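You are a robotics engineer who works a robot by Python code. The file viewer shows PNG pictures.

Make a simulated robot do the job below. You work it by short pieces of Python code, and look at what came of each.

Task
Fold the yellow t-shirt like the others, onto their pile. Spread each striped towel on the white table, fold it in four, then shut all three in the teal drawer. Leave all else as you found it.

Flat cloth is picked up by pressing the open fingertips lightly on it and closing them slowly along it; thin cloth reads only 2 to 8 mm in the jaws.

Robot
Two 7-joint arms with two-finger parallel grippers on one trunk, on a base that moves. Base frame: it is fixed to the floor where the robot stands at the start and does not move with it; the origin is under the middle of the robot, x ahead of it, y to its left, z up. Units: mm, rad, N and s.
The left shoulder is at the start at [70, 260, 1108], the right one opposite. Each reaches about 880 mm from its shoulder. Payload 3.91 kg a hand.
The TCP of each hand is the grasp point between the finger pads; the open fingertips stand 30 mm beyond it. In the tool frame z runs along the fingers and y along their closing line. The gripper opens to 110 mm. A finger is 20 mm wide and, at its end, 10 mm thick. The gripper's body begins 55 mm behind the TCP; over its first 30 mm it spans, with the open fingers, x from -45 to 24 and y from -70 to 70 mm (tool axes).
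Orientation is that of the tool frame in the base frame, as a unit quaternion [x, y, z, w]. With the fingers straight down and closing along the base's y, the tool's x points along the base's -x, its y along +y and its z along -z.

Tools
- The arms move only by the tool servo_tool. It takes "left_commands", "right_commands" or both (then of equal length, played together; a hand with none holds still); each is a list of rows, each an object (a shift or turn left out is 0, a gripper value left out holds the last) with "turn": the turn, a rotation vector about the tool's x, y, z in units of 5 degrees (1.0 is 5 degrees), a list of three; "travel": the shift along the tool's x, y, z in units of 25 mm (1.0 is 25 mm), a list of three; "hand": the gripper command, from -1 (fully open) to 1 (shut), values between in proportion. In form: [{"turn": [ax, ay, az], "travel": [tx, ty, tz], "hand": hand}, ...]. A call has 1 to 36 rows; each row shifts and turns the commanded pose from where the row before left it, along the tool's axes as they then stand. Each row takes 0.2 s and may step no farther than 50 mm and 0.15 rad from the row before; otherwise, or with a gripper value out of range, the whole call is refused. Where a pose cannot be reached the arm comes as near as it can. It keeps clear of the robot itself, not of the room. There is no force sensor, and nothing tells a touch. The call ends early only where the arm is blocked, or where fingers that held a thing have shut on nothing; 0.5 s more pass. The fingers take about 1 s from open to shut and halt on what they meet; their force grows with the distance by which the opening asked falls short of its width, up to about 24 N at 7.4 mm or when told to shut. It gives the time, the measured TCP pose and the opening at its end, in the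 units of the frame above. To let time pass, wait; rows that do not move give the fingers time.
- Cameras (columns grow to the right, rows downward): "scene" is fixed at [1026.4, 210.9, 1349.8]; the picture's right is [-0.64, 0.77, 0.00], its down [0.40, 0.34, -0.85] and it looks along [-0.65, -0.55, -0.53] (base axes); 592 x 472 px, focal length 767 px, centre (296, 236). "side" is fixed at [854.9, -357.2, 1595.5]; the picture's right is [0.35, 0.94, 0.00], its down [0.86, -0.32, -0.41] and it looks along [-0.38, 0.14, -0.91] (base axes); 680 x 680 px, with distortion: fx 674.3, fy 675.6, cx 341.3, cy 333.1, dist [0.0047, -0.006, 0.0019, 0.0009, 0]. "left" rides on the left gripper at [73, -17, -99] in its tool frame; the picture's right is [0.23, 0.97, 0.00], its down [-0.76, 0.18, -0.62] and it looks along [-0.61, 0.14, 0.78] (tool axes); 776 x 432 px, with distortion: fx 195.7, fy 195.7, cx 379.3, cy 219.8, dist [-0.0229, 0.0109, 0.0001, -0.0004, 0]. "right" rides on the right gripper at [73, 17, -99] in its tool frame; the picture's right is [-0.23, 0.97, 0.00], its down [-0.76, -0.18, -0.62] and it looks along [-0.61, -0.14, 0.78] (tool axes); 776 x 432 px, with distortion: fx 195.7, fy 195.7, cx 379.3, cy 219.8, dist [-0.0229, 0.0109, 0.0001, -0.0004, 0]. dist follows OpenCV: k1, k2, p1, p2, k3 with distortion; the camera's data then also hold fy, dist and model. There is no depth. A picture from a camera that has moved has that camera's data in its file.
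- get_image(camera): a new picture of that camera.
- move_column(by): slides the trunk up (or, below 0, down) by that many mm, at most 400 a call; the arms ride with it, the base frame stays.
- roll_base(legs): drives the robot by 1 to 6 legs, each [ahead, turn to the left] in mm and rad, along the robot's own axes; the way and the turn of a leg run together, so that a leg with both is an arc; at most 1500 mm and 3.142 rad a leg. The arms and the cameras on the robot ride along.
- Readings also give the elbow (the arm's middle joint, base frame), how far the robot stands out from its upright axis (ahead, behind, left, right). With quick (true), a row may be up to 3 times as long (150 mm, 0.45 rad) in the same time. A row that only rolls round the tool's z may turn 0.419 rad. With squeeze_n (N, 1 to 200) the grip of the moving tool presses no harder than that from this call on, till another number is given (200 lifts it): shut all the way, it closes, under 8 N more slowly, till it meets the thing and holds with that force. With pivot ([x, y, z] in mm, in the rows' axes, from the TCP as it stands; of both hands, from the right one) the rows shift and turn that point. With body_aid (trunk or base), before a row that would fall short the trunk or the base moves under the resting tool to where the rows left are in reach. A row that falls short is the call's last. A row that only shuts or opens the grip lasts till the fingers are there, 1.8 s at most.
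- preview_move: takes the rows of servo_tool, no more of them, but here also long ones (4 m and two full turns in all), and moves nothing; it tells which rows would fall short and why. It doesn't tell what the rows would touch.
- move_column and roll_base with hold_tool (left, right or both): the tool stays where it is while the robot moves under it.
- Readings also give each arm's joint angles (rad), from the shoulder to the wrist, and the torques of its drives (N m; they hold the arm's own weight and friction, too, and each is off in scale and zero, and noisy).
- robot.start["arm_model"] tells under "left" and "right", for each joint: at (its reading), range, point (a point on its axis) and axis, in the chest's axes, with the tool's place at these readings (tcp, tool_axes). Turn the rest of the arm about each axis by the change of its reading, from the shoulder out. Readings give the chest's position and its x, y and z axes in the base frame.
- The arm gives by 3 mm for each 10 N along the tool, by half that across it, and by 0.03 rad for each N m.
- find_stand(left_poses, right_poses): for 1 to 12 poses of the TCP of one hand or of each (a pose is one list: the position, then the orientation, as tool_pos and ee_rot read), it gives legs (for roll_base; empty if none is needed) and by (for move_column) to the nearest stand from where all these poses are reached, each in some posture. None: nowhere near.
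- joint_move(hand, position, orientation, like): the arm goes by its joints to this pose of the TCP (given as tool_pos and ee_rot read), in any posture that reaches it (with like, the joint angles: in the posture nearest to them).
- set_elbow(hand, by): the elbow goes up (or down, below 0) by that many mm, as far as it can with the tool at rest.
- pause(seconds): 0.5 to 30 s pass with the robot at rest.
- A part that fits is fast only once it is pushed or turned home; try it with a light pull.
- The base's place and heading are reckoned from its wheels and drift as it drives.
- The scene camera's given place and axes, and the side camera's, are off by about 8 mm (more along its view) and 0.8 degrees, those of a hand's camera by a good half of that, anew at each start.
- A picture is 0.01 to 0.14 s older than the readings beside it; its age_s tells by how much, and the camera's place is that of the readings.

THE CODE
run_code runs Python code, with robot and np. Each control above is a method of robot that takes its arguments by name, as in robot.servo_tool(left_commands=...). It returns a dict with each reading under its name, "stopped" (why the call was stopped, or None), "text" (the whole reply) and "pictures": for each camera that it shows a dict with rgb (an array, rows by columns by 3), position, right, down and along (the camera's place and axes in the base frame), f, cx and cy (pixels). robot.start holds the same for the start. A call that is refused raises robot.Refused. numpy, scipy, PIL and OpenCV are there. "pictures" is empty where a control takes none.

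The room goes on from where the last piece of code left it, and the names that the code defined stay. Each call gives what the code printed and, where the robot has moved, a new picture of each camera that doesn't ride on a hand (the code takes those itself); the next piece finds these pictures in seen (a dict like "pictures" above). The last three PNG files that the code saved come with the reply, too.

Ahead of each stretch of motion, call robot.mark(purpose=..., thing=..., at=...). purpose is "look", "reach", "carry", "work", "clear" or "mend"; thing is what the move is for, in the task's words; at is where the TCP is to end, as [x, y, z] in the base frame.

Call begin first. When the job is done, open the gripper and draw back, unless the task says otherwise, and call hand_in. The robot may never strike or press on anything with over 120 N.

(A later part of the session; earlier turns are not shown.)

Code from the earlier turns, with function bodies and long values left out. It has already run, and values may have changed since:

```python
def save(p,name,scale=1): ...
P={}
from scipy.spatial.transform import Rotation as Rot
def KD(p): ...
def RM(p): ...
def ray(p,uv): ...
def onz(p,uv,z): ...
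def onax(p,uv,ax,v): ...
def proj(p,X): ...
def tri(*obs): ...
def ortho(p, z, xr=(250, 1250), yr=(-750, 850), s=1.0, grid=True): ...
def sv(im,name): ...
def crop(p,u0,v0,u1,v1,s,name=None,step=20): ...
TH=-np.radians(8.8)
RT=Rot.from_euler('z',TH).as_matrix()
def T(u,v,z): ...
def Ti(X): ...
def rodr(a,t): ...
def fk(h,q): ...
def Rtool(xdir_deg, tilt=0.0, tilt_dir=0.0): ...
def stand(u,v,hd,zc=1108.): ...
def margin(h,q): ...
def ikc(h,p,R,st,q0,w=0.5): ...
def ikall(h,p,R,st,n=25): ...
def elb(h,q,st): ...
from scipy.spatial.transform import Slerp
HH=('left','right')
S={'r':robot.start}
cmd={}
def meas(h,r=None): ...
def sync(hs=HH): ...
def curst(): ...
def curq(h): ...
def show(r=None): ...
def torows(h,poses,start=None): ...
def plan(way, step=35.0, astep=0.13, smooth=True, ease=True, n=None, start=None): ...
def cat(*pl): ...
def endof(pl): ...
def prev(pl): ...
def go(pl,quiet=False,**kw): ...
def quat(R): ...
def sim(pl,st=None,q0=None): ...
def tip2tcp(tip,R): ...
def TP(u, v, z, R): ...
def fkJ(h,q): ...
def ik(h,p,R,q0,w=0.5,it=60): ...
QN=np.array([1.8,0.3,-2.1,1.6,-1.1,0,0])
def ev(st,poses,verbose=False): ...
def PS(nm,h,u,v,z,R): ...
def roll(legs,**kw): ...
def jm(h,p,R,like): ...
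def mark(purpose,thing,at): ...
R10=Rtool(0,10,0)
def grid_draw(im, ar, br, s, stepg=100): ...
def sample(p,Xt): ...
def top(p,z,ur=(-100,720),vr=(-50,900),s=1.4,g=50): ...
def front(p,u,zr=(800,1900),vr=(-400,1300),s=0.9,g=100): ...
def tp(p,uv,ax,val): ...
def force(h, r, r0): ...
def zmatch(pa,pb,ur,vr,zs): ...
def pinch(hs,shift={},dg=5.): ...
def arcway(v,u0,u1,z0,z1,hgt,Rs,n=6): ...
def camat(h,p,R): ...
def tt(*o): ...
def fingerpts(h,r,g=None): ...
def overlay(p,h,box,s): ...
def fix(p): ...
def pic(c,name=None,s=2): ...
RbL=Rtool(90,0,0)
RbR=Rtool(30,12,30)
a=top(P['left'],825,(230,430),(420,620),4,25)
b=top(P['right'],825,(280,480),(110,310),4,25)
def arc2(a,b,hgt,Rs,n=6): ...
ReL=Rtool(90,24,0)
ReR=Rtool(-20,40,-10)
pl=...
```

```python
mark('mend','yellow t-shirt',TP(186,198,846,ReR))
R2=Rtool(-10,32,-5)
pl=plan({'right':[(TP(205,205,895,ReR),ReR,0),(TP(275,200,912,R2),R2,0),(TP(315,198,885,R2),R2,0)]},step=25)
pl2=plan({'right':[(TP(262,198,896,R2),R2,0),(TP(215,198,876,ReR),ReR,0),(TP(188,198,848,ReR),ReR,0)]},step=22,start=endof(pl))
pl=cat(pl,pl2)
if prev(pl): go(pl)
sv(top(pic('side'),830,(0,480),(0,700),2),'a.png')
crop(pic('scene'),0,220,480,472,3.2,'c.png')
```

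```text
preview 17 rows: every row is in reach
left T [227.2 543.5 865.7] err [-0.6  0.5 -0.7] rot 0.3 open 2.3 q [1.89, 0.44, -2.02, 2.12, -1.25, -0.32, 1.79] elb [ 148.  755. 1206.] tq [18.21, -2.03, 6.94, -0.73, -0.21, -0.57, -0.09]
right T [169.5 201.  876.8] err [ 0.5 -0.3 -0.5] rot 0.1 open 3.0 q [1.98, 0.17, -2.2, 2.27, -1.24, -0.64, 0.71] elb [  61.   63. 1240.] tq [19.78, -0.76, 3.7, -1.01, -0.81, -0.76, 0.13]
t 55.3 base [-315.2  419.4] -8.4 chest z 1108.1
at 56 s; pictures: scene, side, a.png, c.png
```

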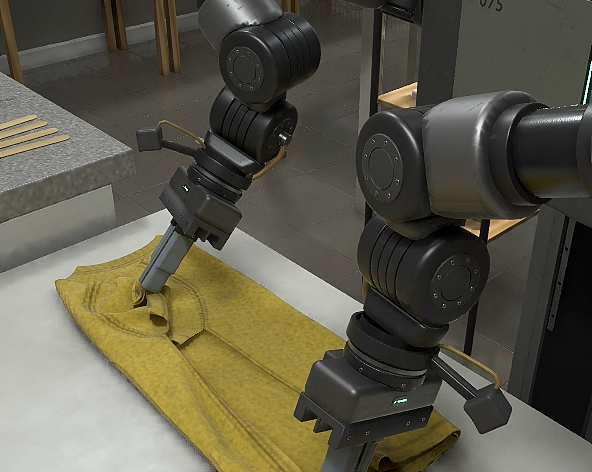

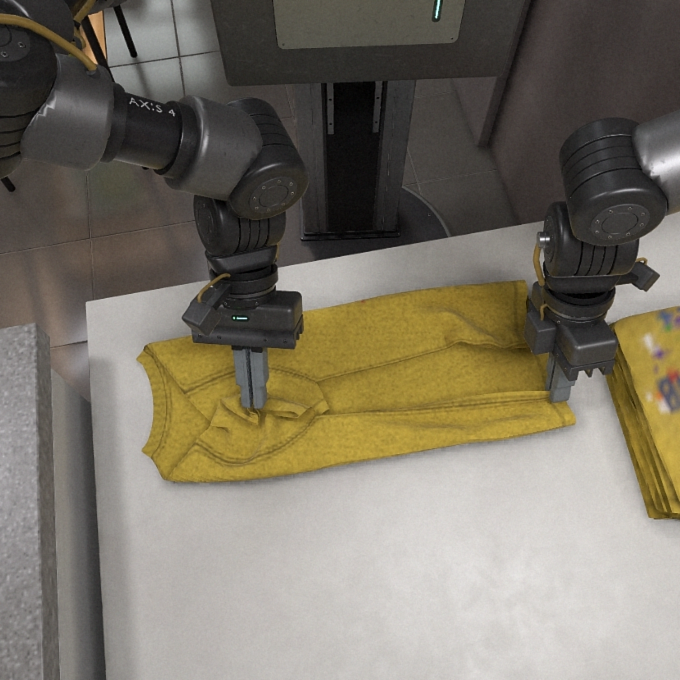

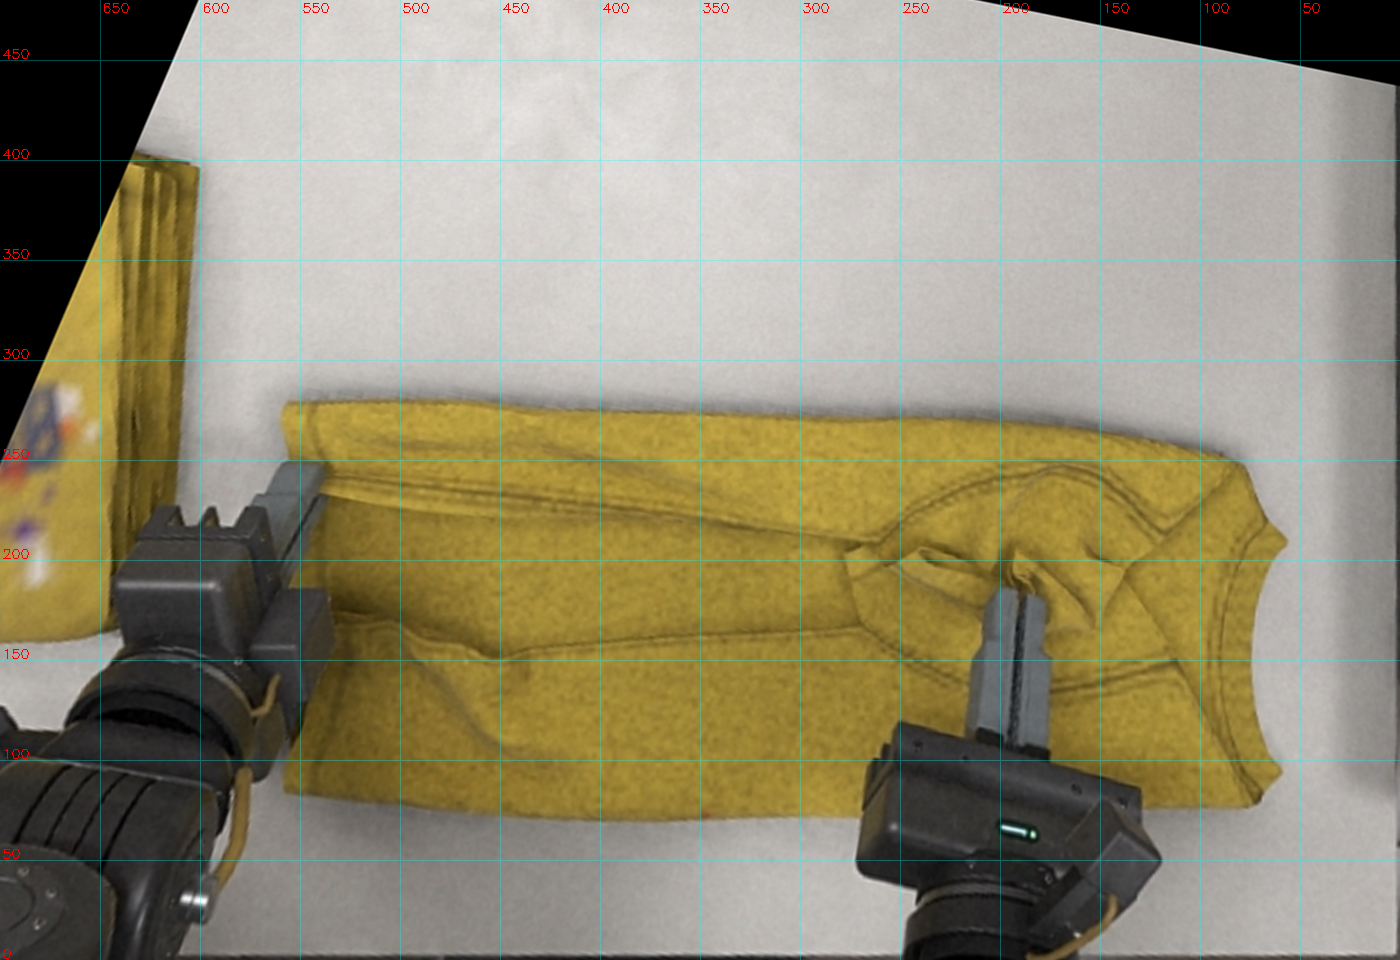

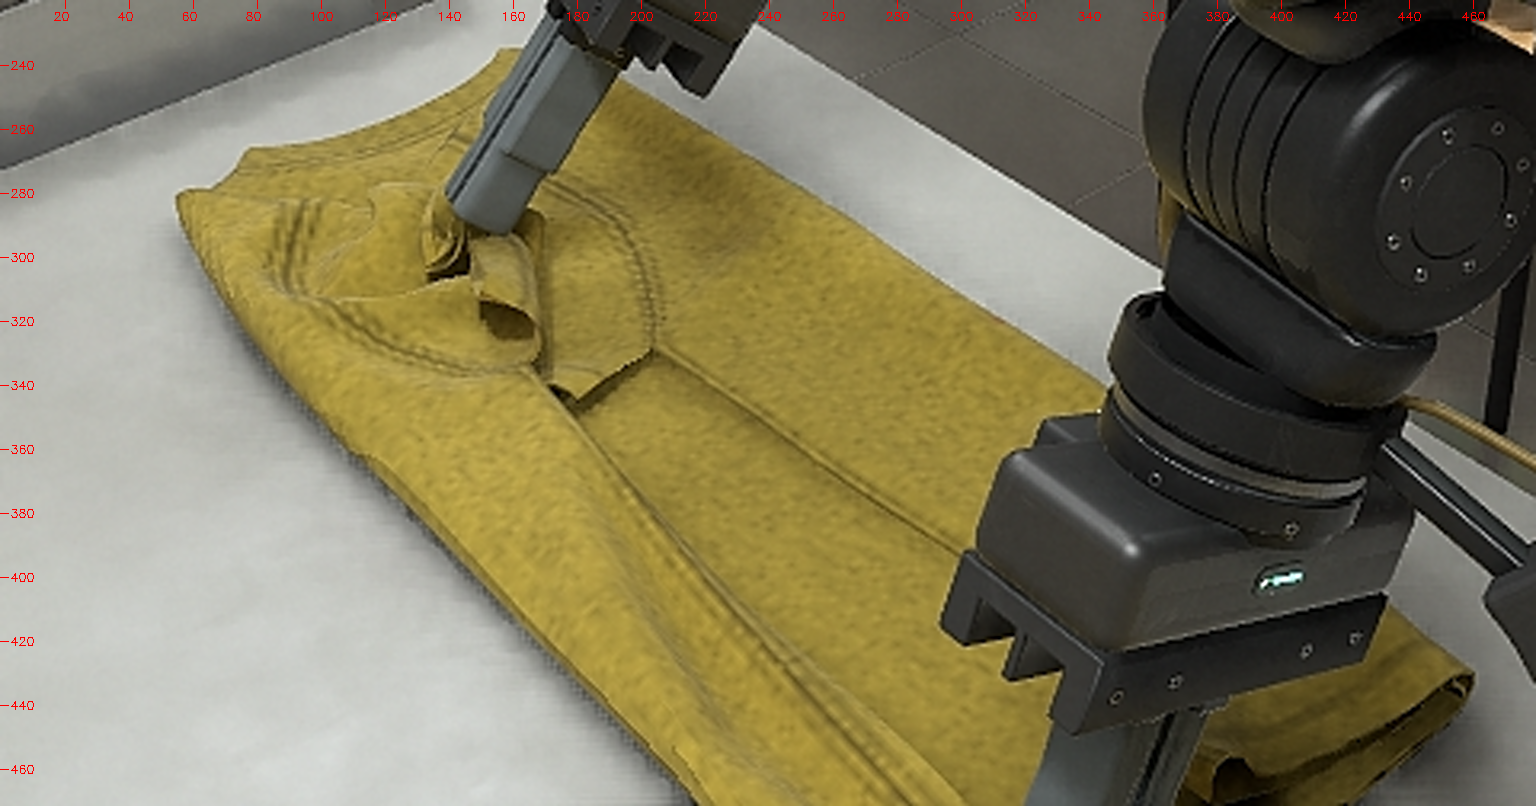

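```python
mark('clear','yellow t-shirt',TP(160,190,930,R10))
a=plan({'left':[(TP(236,543,840,ReL),ReL,16)],'right':[(None,None,15)]},n=2)
Rl=Rtool(80,12,0);Rr=Rtool(-25,25,-10)
b=plan({'left':[(TP(205,543,846,ReL),ReL,22),(TP(185,540,880,Rl),Rl,30),(TP(175,520,930,Rtool(60,5,0)),Rtool(60,5,0),30)],
        'right':[(TP(160,198,850,ReR),ReR,18),(TP(140,198,880,Rr),Rr,30),(TP(150,198,930,Rtool(-35,10,0)),Rtool(-35,10,0),32)]},step=25,start=endof(a))
pl=cat(a,b)
if prev(pl): go(pl)
sv(top(pic('side'),830,(0,480),(0,700),2),'a.png')
crop(pic('scene'),0,220,480,472,3.2,'c.png')
a=top(pic('left'),830,(0,350),(0,700),2);b=top(pic('right'),830,(0,350),(0,700),2)
sv(np.vstack([a,b]),'b.png')
```

```text
preview 10 rows: every row is in reach
left T [171.4 520.7 959.8] err [-1.   0.7 -0.5] rot 0.4 open 29.2 q [2.14, 0.41, -1.96, 2.09, -1.21, 0.29, 1.26] elb [ 115.  748. 1290.] tq [16.88, -2.4, 6.93, -2.32, -0.18, -0.24, 0.0]
right T [145.  197.8 960.9] err [ 0.3 -0.2 -0.1] rot 0.1 open 32.2 q [2.17, 0.39, -2.02, 2.07, -1.12, 0.21, 0.55] elb [   3.   -6. 1300.] tq [19.75, -0.81, 5.87, -2.72, -0.04, -0.48, 0.16]
t 58.2 base [-315.3  419.4] -8.4 chest z 1108.2
at 58 s; pictures: scene, side, a.png, c.png, b.png
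```

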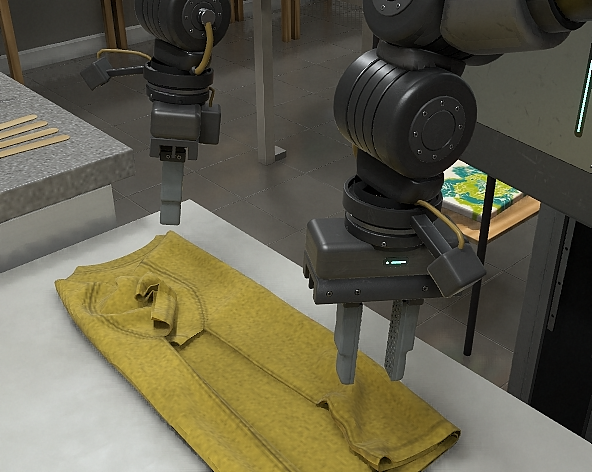

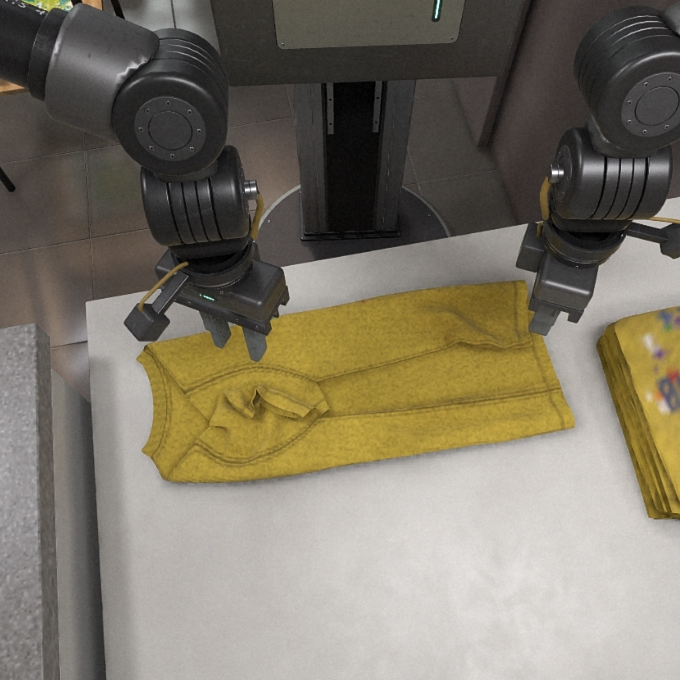

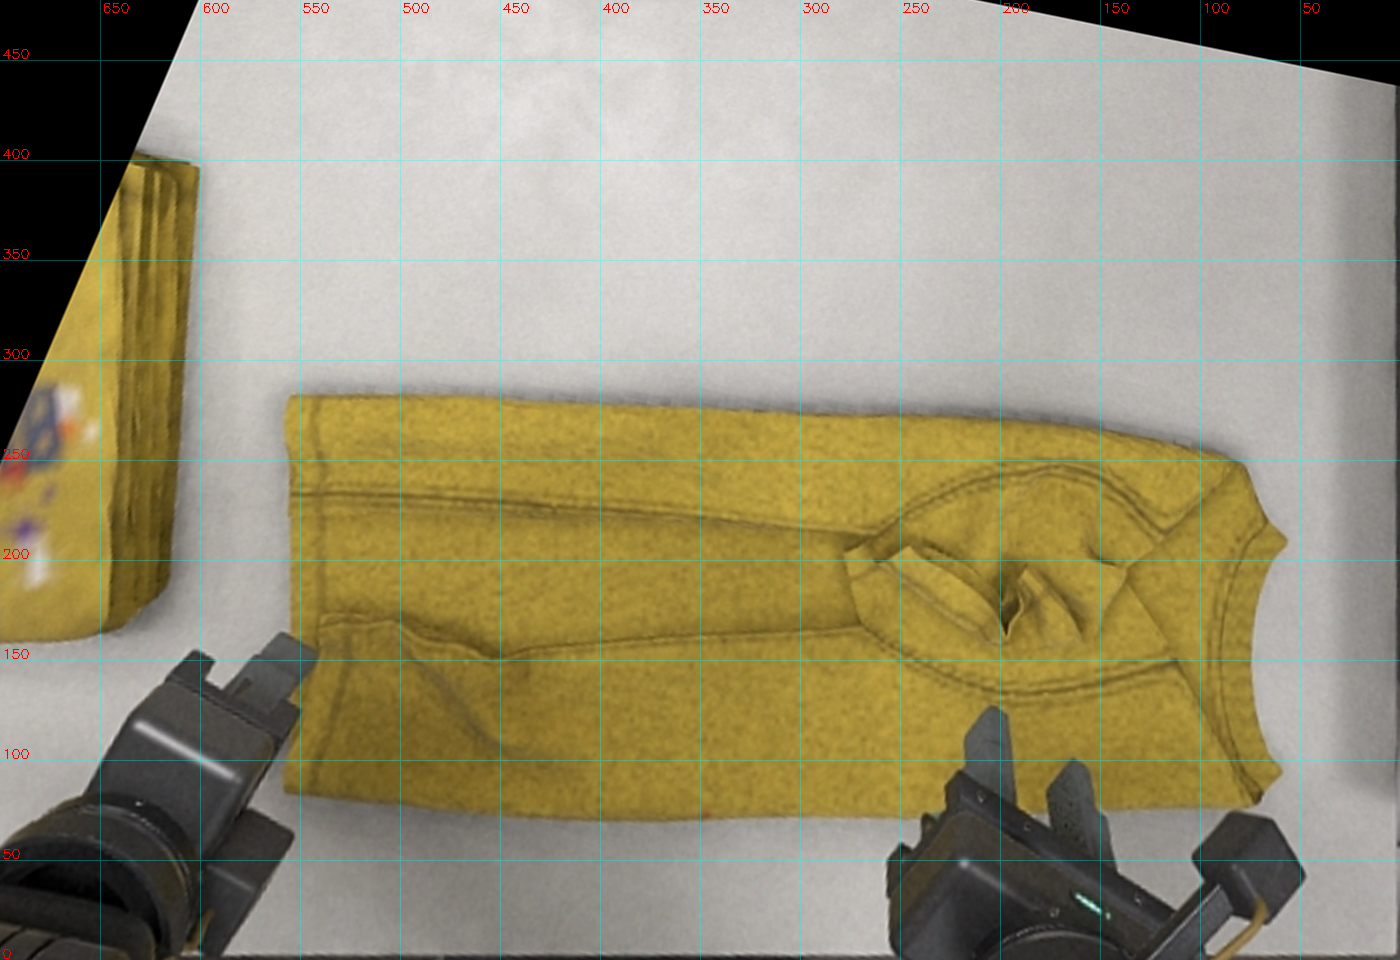

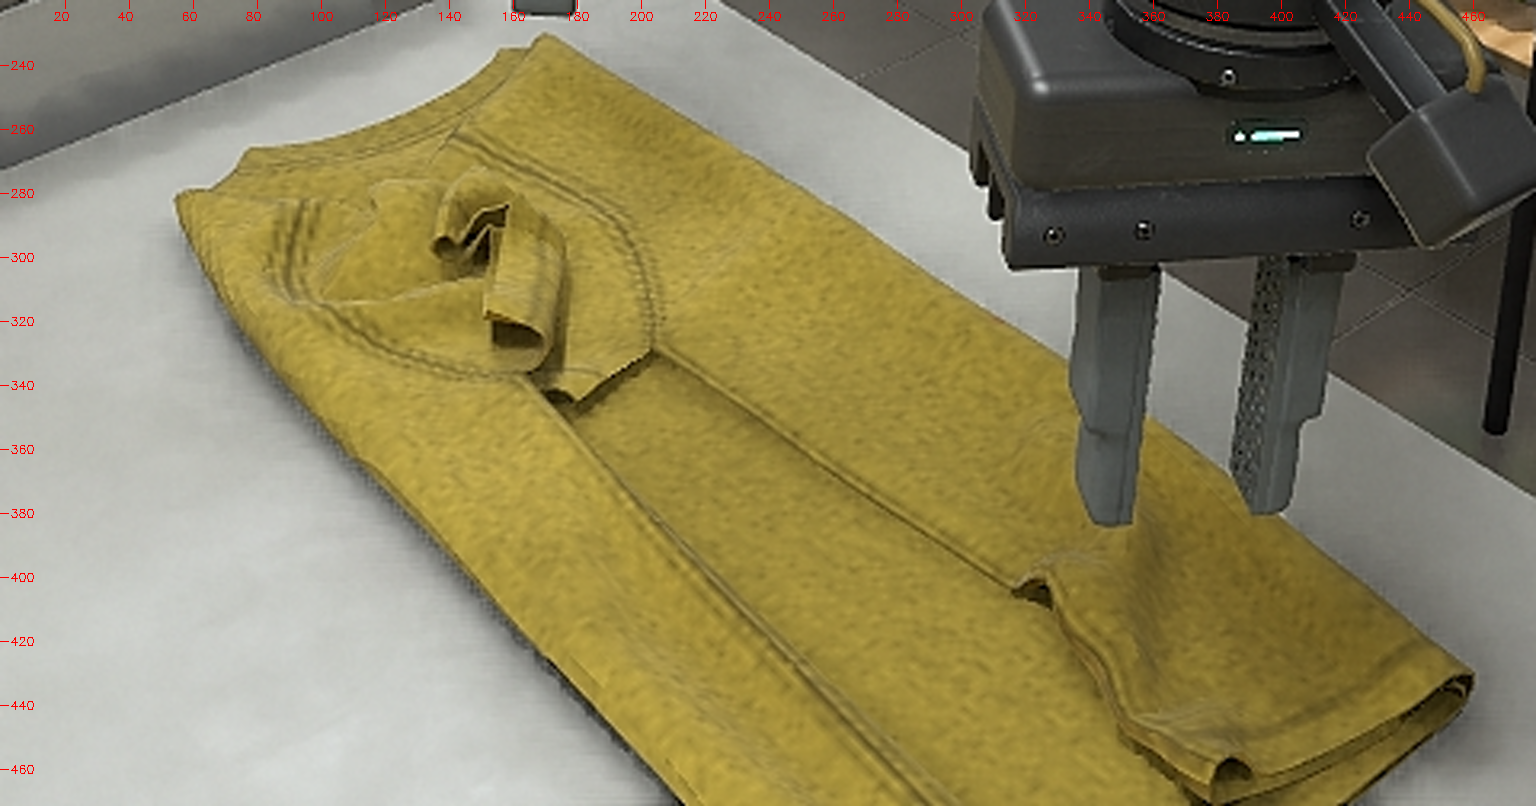

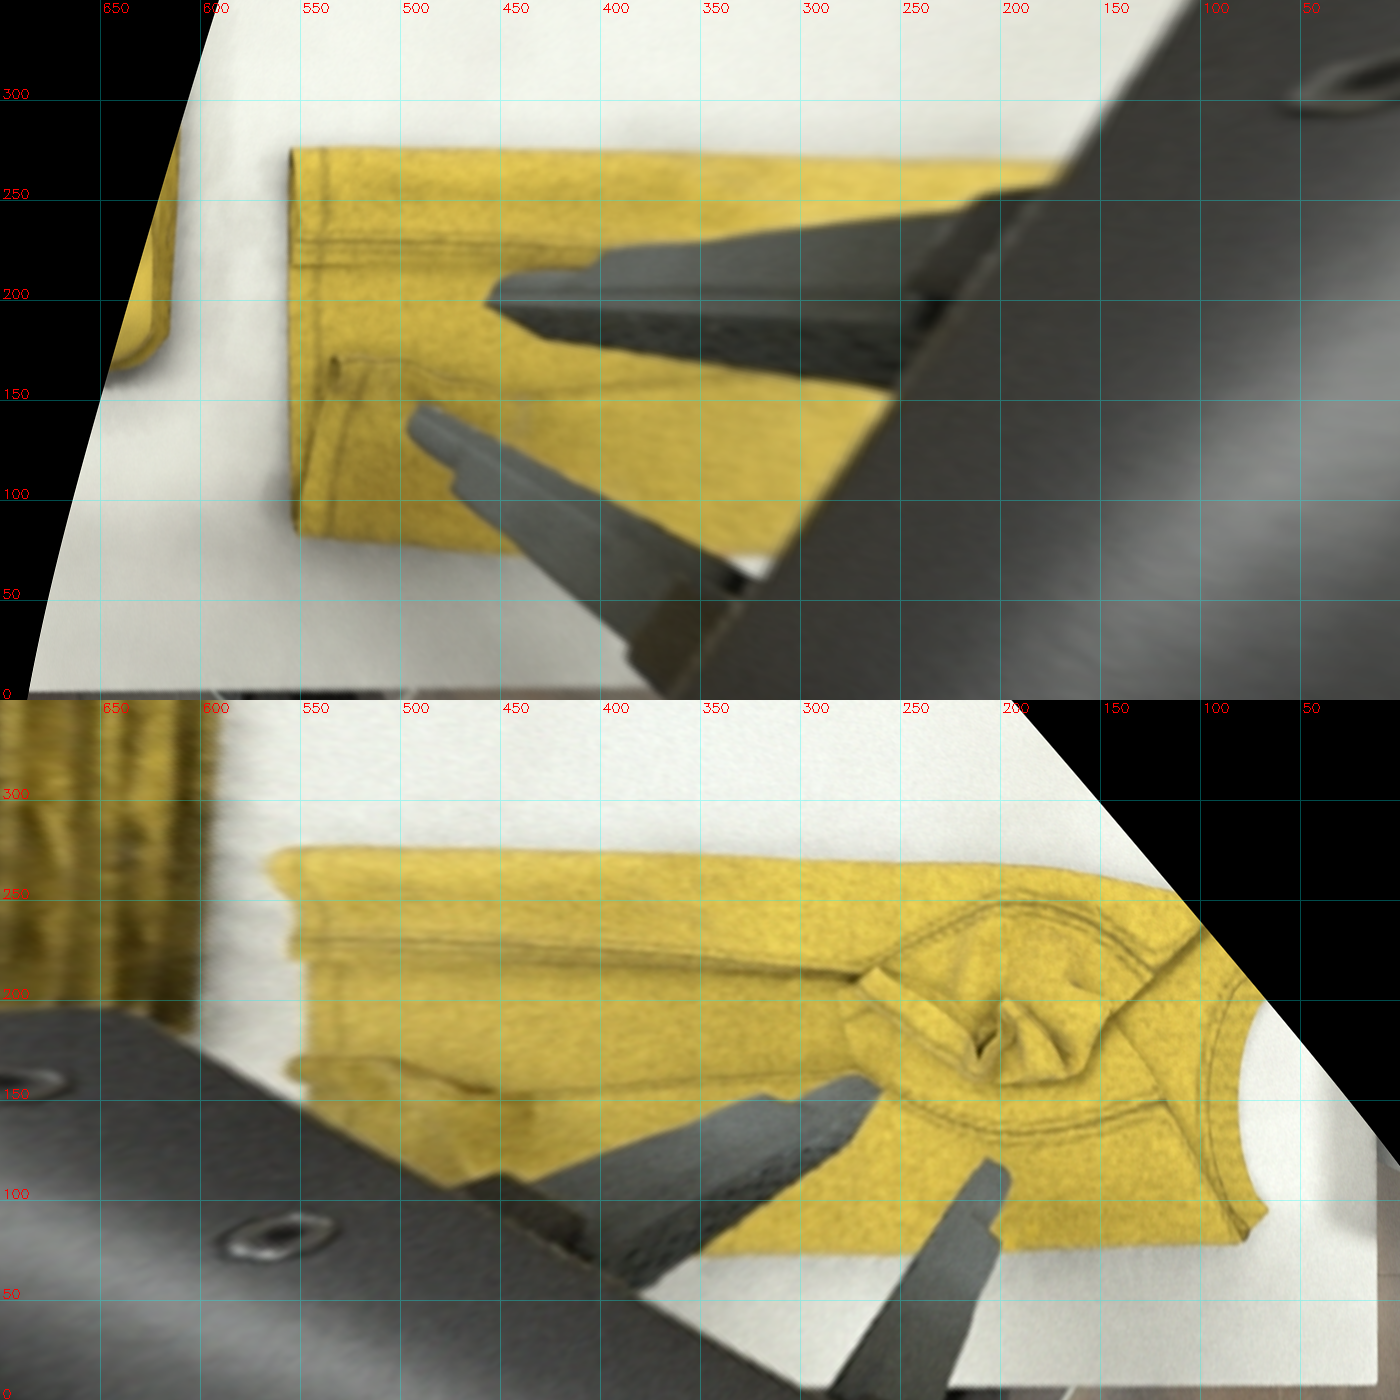

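```python
Rs=Rtool(-10,0,0)
mark('work','yellow t-shirt',TP(125,200,839,Rs))
a=plan({'right':[(TP(215,205,875,Rs),Rs,42),(TP(224,205,840,Rs),Rs,42)]},step=35)
Rs2=Rtool(-30,0,0)
b=plan({'right':[(TP(180,205,839,Rs),Rs,42),(TP(135,203,838,Rs),Rs,42),(TP(112,200,855,Rs),Rs,42),(TP(120,185,930,Rs2),Rs2,36)]},step=20,start=endof(a))
pl=cat(a,b)
if prev(pl): go(pl)
sv(top(pic('side'),830,(0,480),(0,700),2),'a.png')
crop(pic('scene'),0,220,480,472,3.2,'c.png')
```

```text
preview 17 rows: every row is in reach
left T [171.4 521.1 959.4] err [-1.   1.1 -0.9] rot 0.3 open 29.2 q [2.13, 0.41, -1.96, 2.09, -1.21, 0.29, 1.26] elb [ 115.  748. 1290.] tq [17.34, -2.63, 7.27, -2.58, -0.11, -0.26, -0.15]
right T [121.2 184.8 960.3] err [ 1.2 -0.2  0.3] rot 0.3 open 35.2 q [2.17, 0.41, -2.04, 2.04, -1.13, 0.39, 0.4] elb [  -1.  -13. 1300.] tq [19.07, -1.84, 6.09, -2.37, 0.01, -0.27, 0.11]
t 62.3 base [-315.3  419.4] -8.4 chest z 1108.6
at 62 s; pictures: scene, side, a.png, c.png
```

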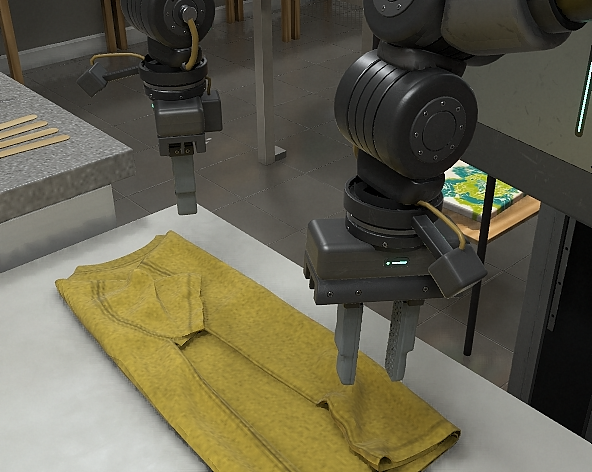

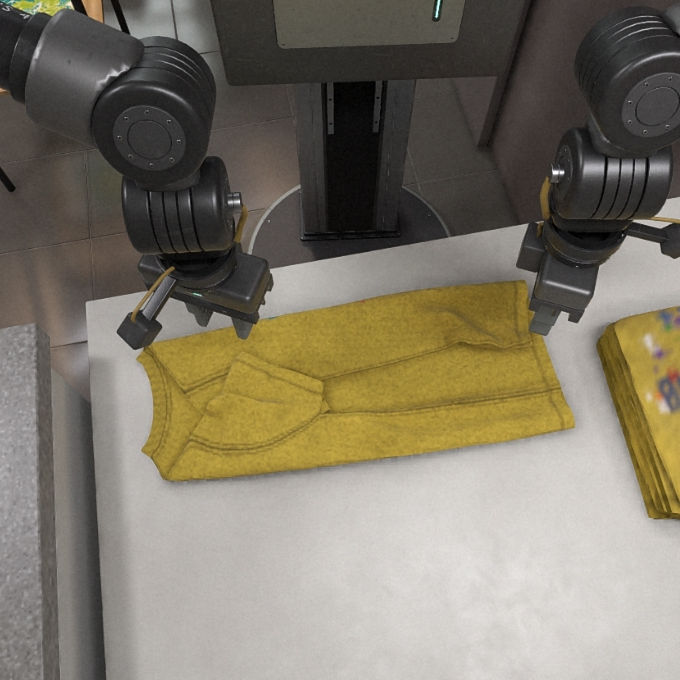

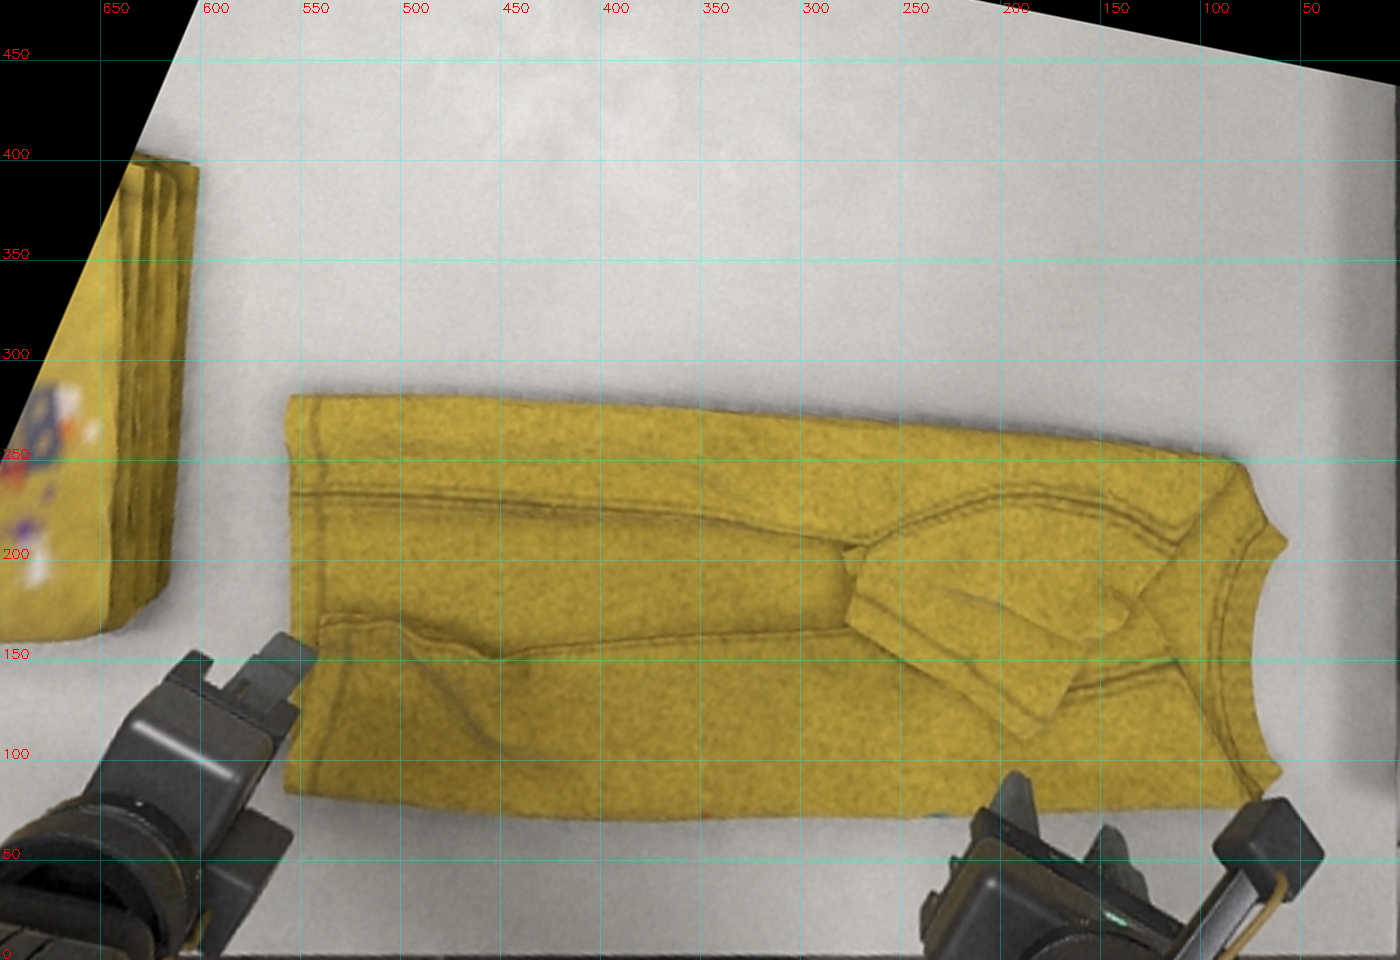

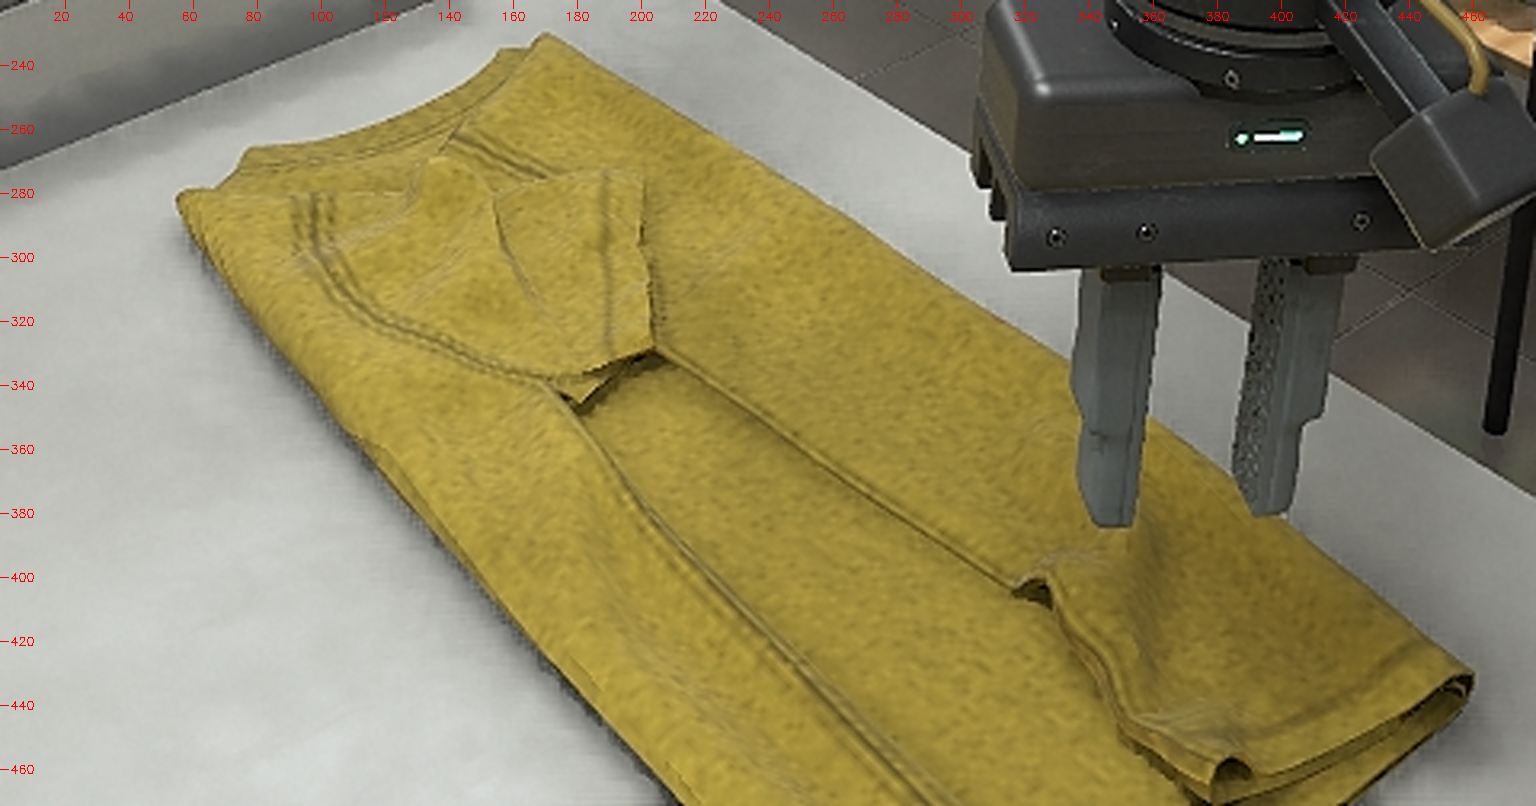

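```python
def armpts(h,q,st):
    p,R,pts=fk(h,q);L=[]
    for a,b,r in [(pts[1],pts[3],55),(pts[3],pts[4],45),(pts[4],pts[5],62),(pts[5],p-85*R[:,2],50)]:
        for s in np.linspace(0,1,6): L.append(np.r_[a+(b-a)*s,r])
    for y in (-45,0,45): L.append(np.r_[p+R@[-8,y,-85],36])
    L.append(np.r_[p+R@[75,(-17 if h=='left' else 17),-105],25])
    L.append(np.r_[p+R@[0,0,-30],18]);L.append(np.r_[p+R@[0,0,15],15])
    L=np.array(L);L[:,:3]=Ti(st[0]+L[:,:3]@st[1].T);return L
def gap(qL,qR,st):
    a=armpts('left',qL,st);b=armpts('right',qR,st)
    return (np.linalg.norm(a[:,None,:3]-b[None,:,:3],axis=2)-a[:,None,3]-b[None,:,3]).min()
def ev2(st,L,R):
    qL,eL=ikc('left',L[0],L[1],st,QN);qR,eR=ikc('right',R[0],R[1],st,QN)
    f=lambda h,q,e:round(float(margin(h,q).min()),2) if e<1 else -round(e)
    return (f('left',qL,eL),f('right',qR,eR),round(gap(qL,qR,st)))
def PR(u,v,z,R): return (TP(u,v,z,R),R)
near=lambda v,z,t=0:PR(92,v,z,Rtool(180,t,90));far=lambda v,z,t=0:PR(236,v,z,Rtool(0,t,90))
for hd in (-35,-30,-25,-20,-10,0,10,20):
    st=stand(-315,419,hd)
    print(hd,'L near:',ev2(st,near(80,822),far(88,822)),ev2(st,near(300,985),far(300,985)),ev2(st,near(520,850,-15),far(515,850,-15)),
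      ' L far:',ev2(st,far(88,822),near(80,822)),ev2(st,far(300,985),near(300,985)),ev2(st,far(515,850,-15),near(520,850,-15)))
```

```text
-35 L near: (0.21, -10, -74) (0.31, -92, -66) (-73, -243, 56)  L far: (0.24, 0.4, -10) (0.34, 0.07, -1) (0.23, -201, 126)
-30 L near: (0.08, 0.13, -79) (0.39, -62, -64) (-57, -217, 27)  L far: (0.04, 0.4, -25) (0.36, 0.1, -4) (0.3, -178, 100)
-25 L near: (-10, 0.31, -71) (0.48, -32, -51) (-39, -189, 10)  L far: (-23, 0.37, -11) (0.38, 0.02, -8) (0.37, -155, 76)
-20 L near: (-37, 0.35, -38) (0.46, 0.04, -51) (-21, -157, -12)  L far: (-57, 0.31, 25) (0.38, -8, -20) (0.42, -134, 56)
-10 L near: (-106, 0.37, 3) (-86, 0.31, -91) (-77, -103, -17)  L far: (-145, 0.21, 38) (0.2, -39, -57) (0.46, -98, 15)
0 L near: (-156, 0.34, 50) (-64, 0.38, -76) (-56, -50, -24)  L far: (-234, 0.13, 63) (-27, -68, -80) (0.47, -79, -39)
10 L near: (-209, 0.27, 100) (-54, 0.35, -27) (-30, 0.02, -50)  L far: (-305, 0.08, 116) (-94, -94, -44) (0.47, -104, -105)
20 L near: (-260, 0.14, 145) (-87, 0.28, 29) (0.02, 0.27, -19)  L far: (-380, -74, 136) (-126, 0.02, -8) (0.23, 0.25, -14)
at 62 s; pictures: none, as the robot has not moved
```

```python
def Rt2(yaw,tu,tv):
    # lean tu toward +u about the v axis, after leaning tv toward +v
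    return RT@Rot.from_euler('y',-tu,degrees=True).as_matrix()@Rot.from_euler('x',tv,degrees=True).as_matrix()@RT.T@Rtool(yaw)
near=lambda v,z,tu,tv=0:PR(92,v,z,Rt2(180,tu,tv));far=lambda v,z,tu,tv=0:PR(236,v,z,Rt2(0,tu,tv))
print((RT.T@Rt2(0,30,0))[:,2].round(2),(RT.T@Rt2(0,0,30))[:,2].round(2))
for tn,tf in [(25,0),(40,0),(40,12)]:
  print('near lean',tn,'far lean',tf)
  for hd in (-35,-28,-20,-10,0,10,20):
    st=stand(-315,419,hd)
    print(hd,'L near:',ev2(st,near(80,822,tn),far(88,822,tf)),ev2(st,near(300,985,tn),far(300,985,tf)),ev2(st,near(520,850,tn,-10),far(515,850,tf,-10)),
      ' L far:',ev2(st,far(88,822,tf),near(80,822,tn)),ev2(st,far(300,985,tf),near(300,985,tn)),ev2(st,far(515,850,tf,-10),near(520,850,tn,-10)))
```

```text
[ 0.5   0.   -0.87] [-0.    0.5  -0.87]
near lean 25 far lean 0
-35 L near: (0.02, -10, -40) (0.13, -92, 7) (-148, -264, 71)  L far: (0.24, 0.39, 81) (0.34, -23, 69) (0.24, -172, 117)
-28 L near: (-27, 0.21, -45) (0.24, -50, 11) (-122, -186, -34)  L far: (-4, 0.29, 65) (0.37, -45, 46) (0.34, -150, 82)
-20 L near: (-64, 0.35, 16) (0.28, 0.04, 10) (-89, -140, -30)  L far: (-57, 0.17, 101) (0.38, -71, 18) (0.4, -133, 45)
-10 L near: (-128, 0.37, 39) (-151, 0.31, -98) (-97, -85, 29)  L far: (-145, 0.04, 83) (0.2, -101, -15) (0.4, -129, 7)
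0 L near: (-164, 0.34, 72) (-135, 0.38, -68) (-83, -32, 71)  L far: (-234, -19, 84) (-27, -133, 47) (0.41, -144, -26)
10 L near: (-209, 0.27, 118) (-104, 0.35, -4) (-73, 0.11, 22)  L far: (-305, -51, 138) (-94, -146, 40) (0.41, -169, -63)
20 L near: (-260, 0.14, 155) (-105, 0.28, 47) (-46, 0.33, 44)  L far: (-380, -114, 149) (-126, -70, -18) (0.17, 0.08, 28)
near lean 40 far lean 0
-35 L near: (-40, -10, -18) (0.05, -92, 50) (-183, -264, -59)  L far: (0.24, 0.37, 117) (0.34, -54, 81) (0.24, -170, 129)
-28 L near: (-67, 0.21, -20) (0.16, -50, 38) (-155, -186, -49)  L far: (-4, 0.25, 112) (0.37, -77, 66) (0.34, -155, 96)
-20 L near: (-97, 0.35, 38) (0.09, 0.04, 14) (-123, -140, -19)  L far: (-57, 0.12, 128) (0.38, -102, 51) (0.4, -148, 58)
-10 L near: (-136, 0.37, 77) (-194, 0.31, -98) (-110, -85, 41)  L far: (-145, -12, 99) (0.2, -122, 96) (0.4, -158, 15)
0 L near: (-169, 0.34, 100) (-161, 0.38, -18) (-83, -32, 71)  L far: (-234, -47, 101) (-27, -141, 51) (0.41, -183, -23)
10 L near: (-163, 0.27, 126) (-138, 0.35, 14) (-66, 0.11, 96)  L far: (-305, -71, 159) (-94, -164, 20) (0.41, -213, -45)
20 L near: (-198, 0.14, 112) (-127, 0.28, 44) (-56, 0.33, 88)  L far: (-380, -129, 157) (-126, -109, -17) (0.17, -26, 39)
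near lean 40 far lean 12
-35 L near: (-40, 0.22, -3) (0.05, -72, 56) (-183, -246, -68)  L far: (0.24, 0.37, 92) (0.34, -54, 56) (0.06, -170, 105)
-28 L near: (-67, 0.4, 25) (0.16, -2, 34) (-155, -168, -67)  L far: (0.02, 0.25, 75) (0.37, -77, 42) (0.17, -155, 72)
-20 L near: (-97, 0.43, 46) (0.09, 0.2, 54) (-123, -123, -34)  L far: (-62, 0.12, 89) (0.4, -102, 27) (0.3, -148, 35)
-10 L near: (-136, 0.41, 55) (-194, 0.4, -100) (-110, -69, 34)  L far: (-135, -12, 85) (0.24, -122, 73) (0.42, -158, -5)
0 L near: (-169, 0.39, 77) (-161, 0.4, -46) (-83, -16, 48)  L far: (-214, -47, 102) (0.02, -141, 33) (0.45, -183, -49)
10 L near: (-163, 0.31, 126) (-138, 0.37, -18) (-66, 0.14, 63)  L far: (-259, -71, 159) (-79, -164, 11) (0.48, -213, -56)
20 L near: (-198, 0.15, 112) (-127, 0.3, 21) (-56, 0.33, 50)  L far: (-323, -129, 166) (-165, -109, -33) (0.28, -26, 63)
at 62 s; pictures: none, as the robot has not moved
```

```python
near=lambda v,z,tu,tv=0:PR(92,v,z,Rt2(0,tu,tv))
for tn,tf in [(22,0),(32,5)]:
  print('near lean',tn,'far lean',tf)
  for hd in (-38,-32,-25,-18,-10,0,10,20):
    st=stand(-315,419,hd)
    print(hd,'L far:',ev2(st,far(88,822,tf),near(80,822,tn)),ev2(st,far(300,985,tf),near(300,985,tn)),ev2(st,far(380,965,tf),near(380,965,tn)),ev2(st,far(515,850,tf,-10),near(520,850,tn,-10)),
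      'L near:',ev2(st,near(80,822,tn),far(88,822,tf)),ev2(st,near(300,985,tn),far(300,985,tf)),ev2(st,near(520,850,tn,-10),far(515,850,tf,-10)))
```

```text
near lean 22 far lean 0
-38 L far: (0.34, 0.53, 52) (0.33, 0.15, 51) (0.29, -31, 60) (0.2, -188, 120) L near: (0.08, -29, -38) (0.1, -120, -7) (-149, -288, 100)
-32 L far: (0.13, 0.51, 52) (0.36, 0.23, 51) (0.33, 0.02, 51) (0.28, -160, 111) L near: (0.02, 0.05, -63) (0.2, -74, 4) (-128, -213, -3)
-25 L far: (-23, 0.38, 58) (0.38, 0.32, 51) (0.37, 0.11, 51) (0.38, -131, 84) L near: (-35, 0.31, -25) (0.31, -32, 2) (-101, -168, -40)
-18 L far: (-108, 0.26, 63) (0.38, 0.36, 50) (0.39, 0.2, 51) (0.4, -103, 62) L near: (-69, 0.36, 23) (0.28, 0.1, 12) (-73, -129, -17)
-10 L far: (-145, 0.12, 91) (0.2, 0.23, 45) (0.4, 0.29, 51) (0.4, -71, 48) L near: (-109, 0.37, 45) (0.18, 0.31, 44) (-40, -85, -1)
0 L far: (-234, -11, 91) (-27, 0.06, 36) (0.18, 0.21, 48) (0.41, -32, 45) L near: (-162, 0.34, 64) (0.05, 0.38, 51) (0.02, -32, 42)
10 L far: (-305, -44, 138) (-94, -23, 11) (-28, 0.05, 36) (0.41, 0.02, 49) L near: (-212, 0.27, 113) (-41, 0.35, 49) (0.17, 0.11, 49)
20 L far: (-380, -67, 218) (-126, -62, -13) (-107, -25, 7) (0.17, 0.12, 28) L near: (-311, 0.14, 185) (-77, 0.28, 74) (0.34, 0.33, 49)
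near lean 32 far lean 5
-38 L far: (0.34, 0.49, 61) (0.33, 0.16, 59) (0.29, -24, 61) (0.12, -184, 112) L near: (-1, -15, -41) (0.04, -105, 22) (-177, -280, 99)
-32 L far: (0.15, 0.39, 59) (0.36, 0.23, 59) (0.33, -2, 60) (0.21, -165, 87) L near: (-27, 0.18, -31) (0.14, -55, 30) (-155, -221, 9)
-25 L far: (-45, 0.27, 60) (0.38, 0.3, 57) (0.37, 0.08, 60) (0.31, -137, 83) L near: (-57, 0.39, 14) (0.24, -7, 25) (-127, -160, -41)
-18 L far: (-86, 0.15, 85) (0.39, 0.22, 55) (0.39, 0.15, 59) (0.4, -114, 65) L near: (-87, 0.4, 38) (0.18, 0.17, 38) (-98, -121, -27)
-10 L far: (-153, 0.02, 91) (0.22, 0.1, 51) (0.4, 0.22, 57) (0.41, -87, 53) L near: (-122, 0.39, 43) (0.1, 0.36, 54) (-65, -78, -7)
0 L far: (-212, -34, 89) (-11, -13, 36) (0.21, 0.11, 54) (0.43, -55, 46) L near: (-169, 0.36, 64) (-3, 0.39, 55) (-23, -24, 34)
10 L far: (-294, -65, 148) (-86, -51, 9) (-11, -10, 44) (0.44, -24, 48) L near: (-216, 0.29, 115) (-50, 0.36, 51) (0.07, 0.13, 56)
20 L far: (-308, -75, 213) (-162, -89, -18) (-99, -46, 12) (0.22, 0.02, 43) L near: (-267, 0.14, 175) (-93, 0.29, 69) (0.23, 0.33, 57)
at 62 s; pictures: none, as the robot has not moved
```

```python
for v,z,tvl,tvr,tn,du in [(360,975,-20,20,15,0),(360,975,-25,15,12,20),(380,965,-20,20,12,20),(400,955,-15,25,12,20)]:
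    print(v,z,tvl,tvr,tn,du,[ (hd,ev2(stand(-315,419,hd),PR(236+du,v,z,Rt2(0,0,tvl)),PR(92+du,v,z,Rt2(0,tn,tvr)))) for hd in (-32,-20,-8,4,16)])
for tn,tf in [(20,0),(12,-5),(10,-10)]:
  for tv in (0,-10,-20):
    print('end',tn,tf,tv,[(hd,ev2(stand(-315,419,hd),PR(242,515,850,Rt2(0,tf,-20)),PR(98,520,850,Rt2(0,tn,tv)))) for hd in (8,12,16,20)])
```

```text
360 975 -20 20 15 0 [(-32, (0.4, 0.3, 52)), (-20, (0.4, 0.46, 52)), (-8, (0.4, 0.25, 52)), (4, (0.35, 0.05, 52)), (16, (0.03, -35, 19))]
360 975 -25 15 12 20 [(-32, (0.4, 0.22, 47)), (-20, (0.44, 0.42, 47)), (-8, (0.46, 0.39, 47)), (4, (0.39, 0.18, 47)), (16, (0.05, -5, 42))]
380 965 -20 20 12 20 [(-32, (0.4, 0.22, 46)), (-20, (0.4, 0.43, 46)), (-8, (0.41, 0.39, 46)), (4, (0.37, 0.18, 46)), (16, (0.03, -7, 39))]
400 955 -15 25 12 20 [(-32, (0.39, 0.22, 44)), (-20, (0.4, 0.44, 44)), (-8, (0.4, 0.38, 44)), (4, (0.35, 0.18, 44)), (16, (-3, -8, 36))]
end 20 0 0 [(8, (0.53, 0.12, 56)), (12, (0.5, 0.16, 56)), (16, (0.39, 0.21, 56)), (20, (0.28, 0.25, 56))]
end 20 0 -10 [(8, (0.53, 0.02, 52)), (12, (0.5, 0.05, 52)), (16, (0.39, 0.1, 52)), (20, (0.28, 0.15, 52))]
end 20 0 -20 [(8, (0.53, -31, 42)), (12, (0.5, -14, 42)), (16, (0.39, 0.02, 33)), (20, (0.28, 0.04, 26))]
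end 12 -5 0 [(8, (0.49, 0.19, 44)), (12, (0.45, 0.25, 44)), (16, (0.33, 0.3, 44)), (20, (0.21, 0.36, 44))]
end 12 -5 -10 [(8, (0.49, 0.06, 43)), (12, (0.45, 0.12, 43)), (16, (0.33, 0.18, 43)), (20, (0.21, 0.24, 30))]
end 12 -5 -20 [(8, (0.49, -18, 36)), (12, (0.45, 0.02, 29)), (16, (0.33, 0.05, 25)), (20, (0.21, 0.11, 8))]
end 10 -10 0 [(8, (0.45, 0.21, 49)), (12, (0.39, 0.27, 49)), (16, (0.26, 0.32, 49)), (20, (0.13, 0.38, 41))]
end 10 -10 -10 [(8, (0.45, 0.07, 48)), (12, (0.39, 0.13, 48)), (16, (0.26, 0.19, 34)), (20, (0.13, 0.26, 13))]
end 10 -10 -20 [(8, (0.45, -15, 39)), (12, (0.39, 0.02, 14)), (16, (0.26, 0.06, 6)), (20, (0.13, 0.13, -12))]
at 62 s; pictures: none, as the robot has not moved
```

```python
def basepose(r=None):
    b=(r or S['r'])['robot x, y, heading'];return np.array([b[0],b[1],0.]),Rot.from_euler('z',b[2]).as_matrix()
def heading(): return np.degrees(S['r']['robot x, y, heading'][2]-TH)
def roll(legs,**kw):
    off={h:(meas(h)[1].T@(cmd[h][0]-meas(h)[0]),meas(h)[1].T@cmd[h][1]) for h in HH}
    r=robot.roll_base(legs=legs,**kw);S['r']=r
    if r['stopped']: print(r['text'])
    sync();return r
RcL=Rt2(0,0,3);RcR=Rt2(0,15,3)
mark('reach','yellow t-shirt',TP(87,73,820,RcR))
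roll([[0,np.radians(-32.5-heading())]]);show()
pl=plan({'left':[(TP(225,170,915,Rt2(10,0,0)),Rt2(10,0,0),36),(TP(234,88,880,RcL),RcL,38),(TP(234,84,850,RcL),RcL,38)],
         'right':[(TP(50,60,915,Rt2(-20,10,0)),Rt2(-20,10,0),38),(TP(82,73,875,RcR),RcR,38),(TP(86,73,850,RcR),RcR,38)]},step=35,astep=0.145)
sim(pl)
if prev(pl): go(pl)
a=top(pic('left'),828,(130,330),(-20,200),3.5,25);b=top(pic('right'),828,(0,200),(-20,200),3.5,25)
sv(np.hstack([a,b]),'a.png')
```

```text
left T [168.5 307.9 959.5] err [0. 0. 0.] rot 0.0 open 29.2 q [2.13, 0.41, -1.96, 2.09, -1.21, 0.29, 1.26] elb [ 212.  538. 1290.] tq [16.95, -2.91, 7.05, -2.79, -0.12, -0.31, -0.12]
right T [-17.9  23.8 960. ] err [0. 0. 0.] rot 0.0 open 35.2 q [2.17, 0.41, -2.04, 2.04, -1.13, 0.39, 0.4] elb [-211. -105. 1300.] tq [19.81, -1.26, 6.2, -2.54, 0.01, -0.19, 0.13]
t 64.3 base [-315.4  419.9] -32.9 chest z 1108.6
left maxerr 0.0 margins [0.76 0.05 0.09 0.49 0.3  1.08 1.82] qend [ 1.81 -0.35 -2.48  0.66 -1.11  0.9   0.1 ] elbow range [  94.  290. 1168.] [ 194.  522. 1314.]
right maxerr 0.0 margins [0.76 0.65 0.41 0.48 0.4  1.62 2.5 ] qend [ 2.01  0.24 -2.15  1.92 -0.82  0.05 -0.5 ] elbow range [-207.  -94. 1253.] [-145.  -73. 1311.]
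preview 9 rows: every row is in reach
left T [234.1  82.9 880.1] err [0.1 0.5 0.1] rot 0.3 open 36.3 q [1.83, -0.34, -2.5, 0.7, -1.06, 0.91, 0.16] elb [  96.  293. 1175.] tq [23.5, 1.33, 2.42, -4.68, -0.2, -0.22, -0.07]
right T [ 78.8  71.9 881. ] err [ 0.6  0.5 -0.5] rot 0.3 open 38.2 q [1.98, 0.26, -2.09, 1.91, -0.88, 0.04, -0.52] elb [-145.  -85. 1242.] tq [22.59, 0.31, 6.1, -1.95, 0.46, -0.54, 0.17]
t 66.6 base [-315.4  419.9] -32.9 chest z 1109.2
at 67 s; pictures: scene, side, a.png
```

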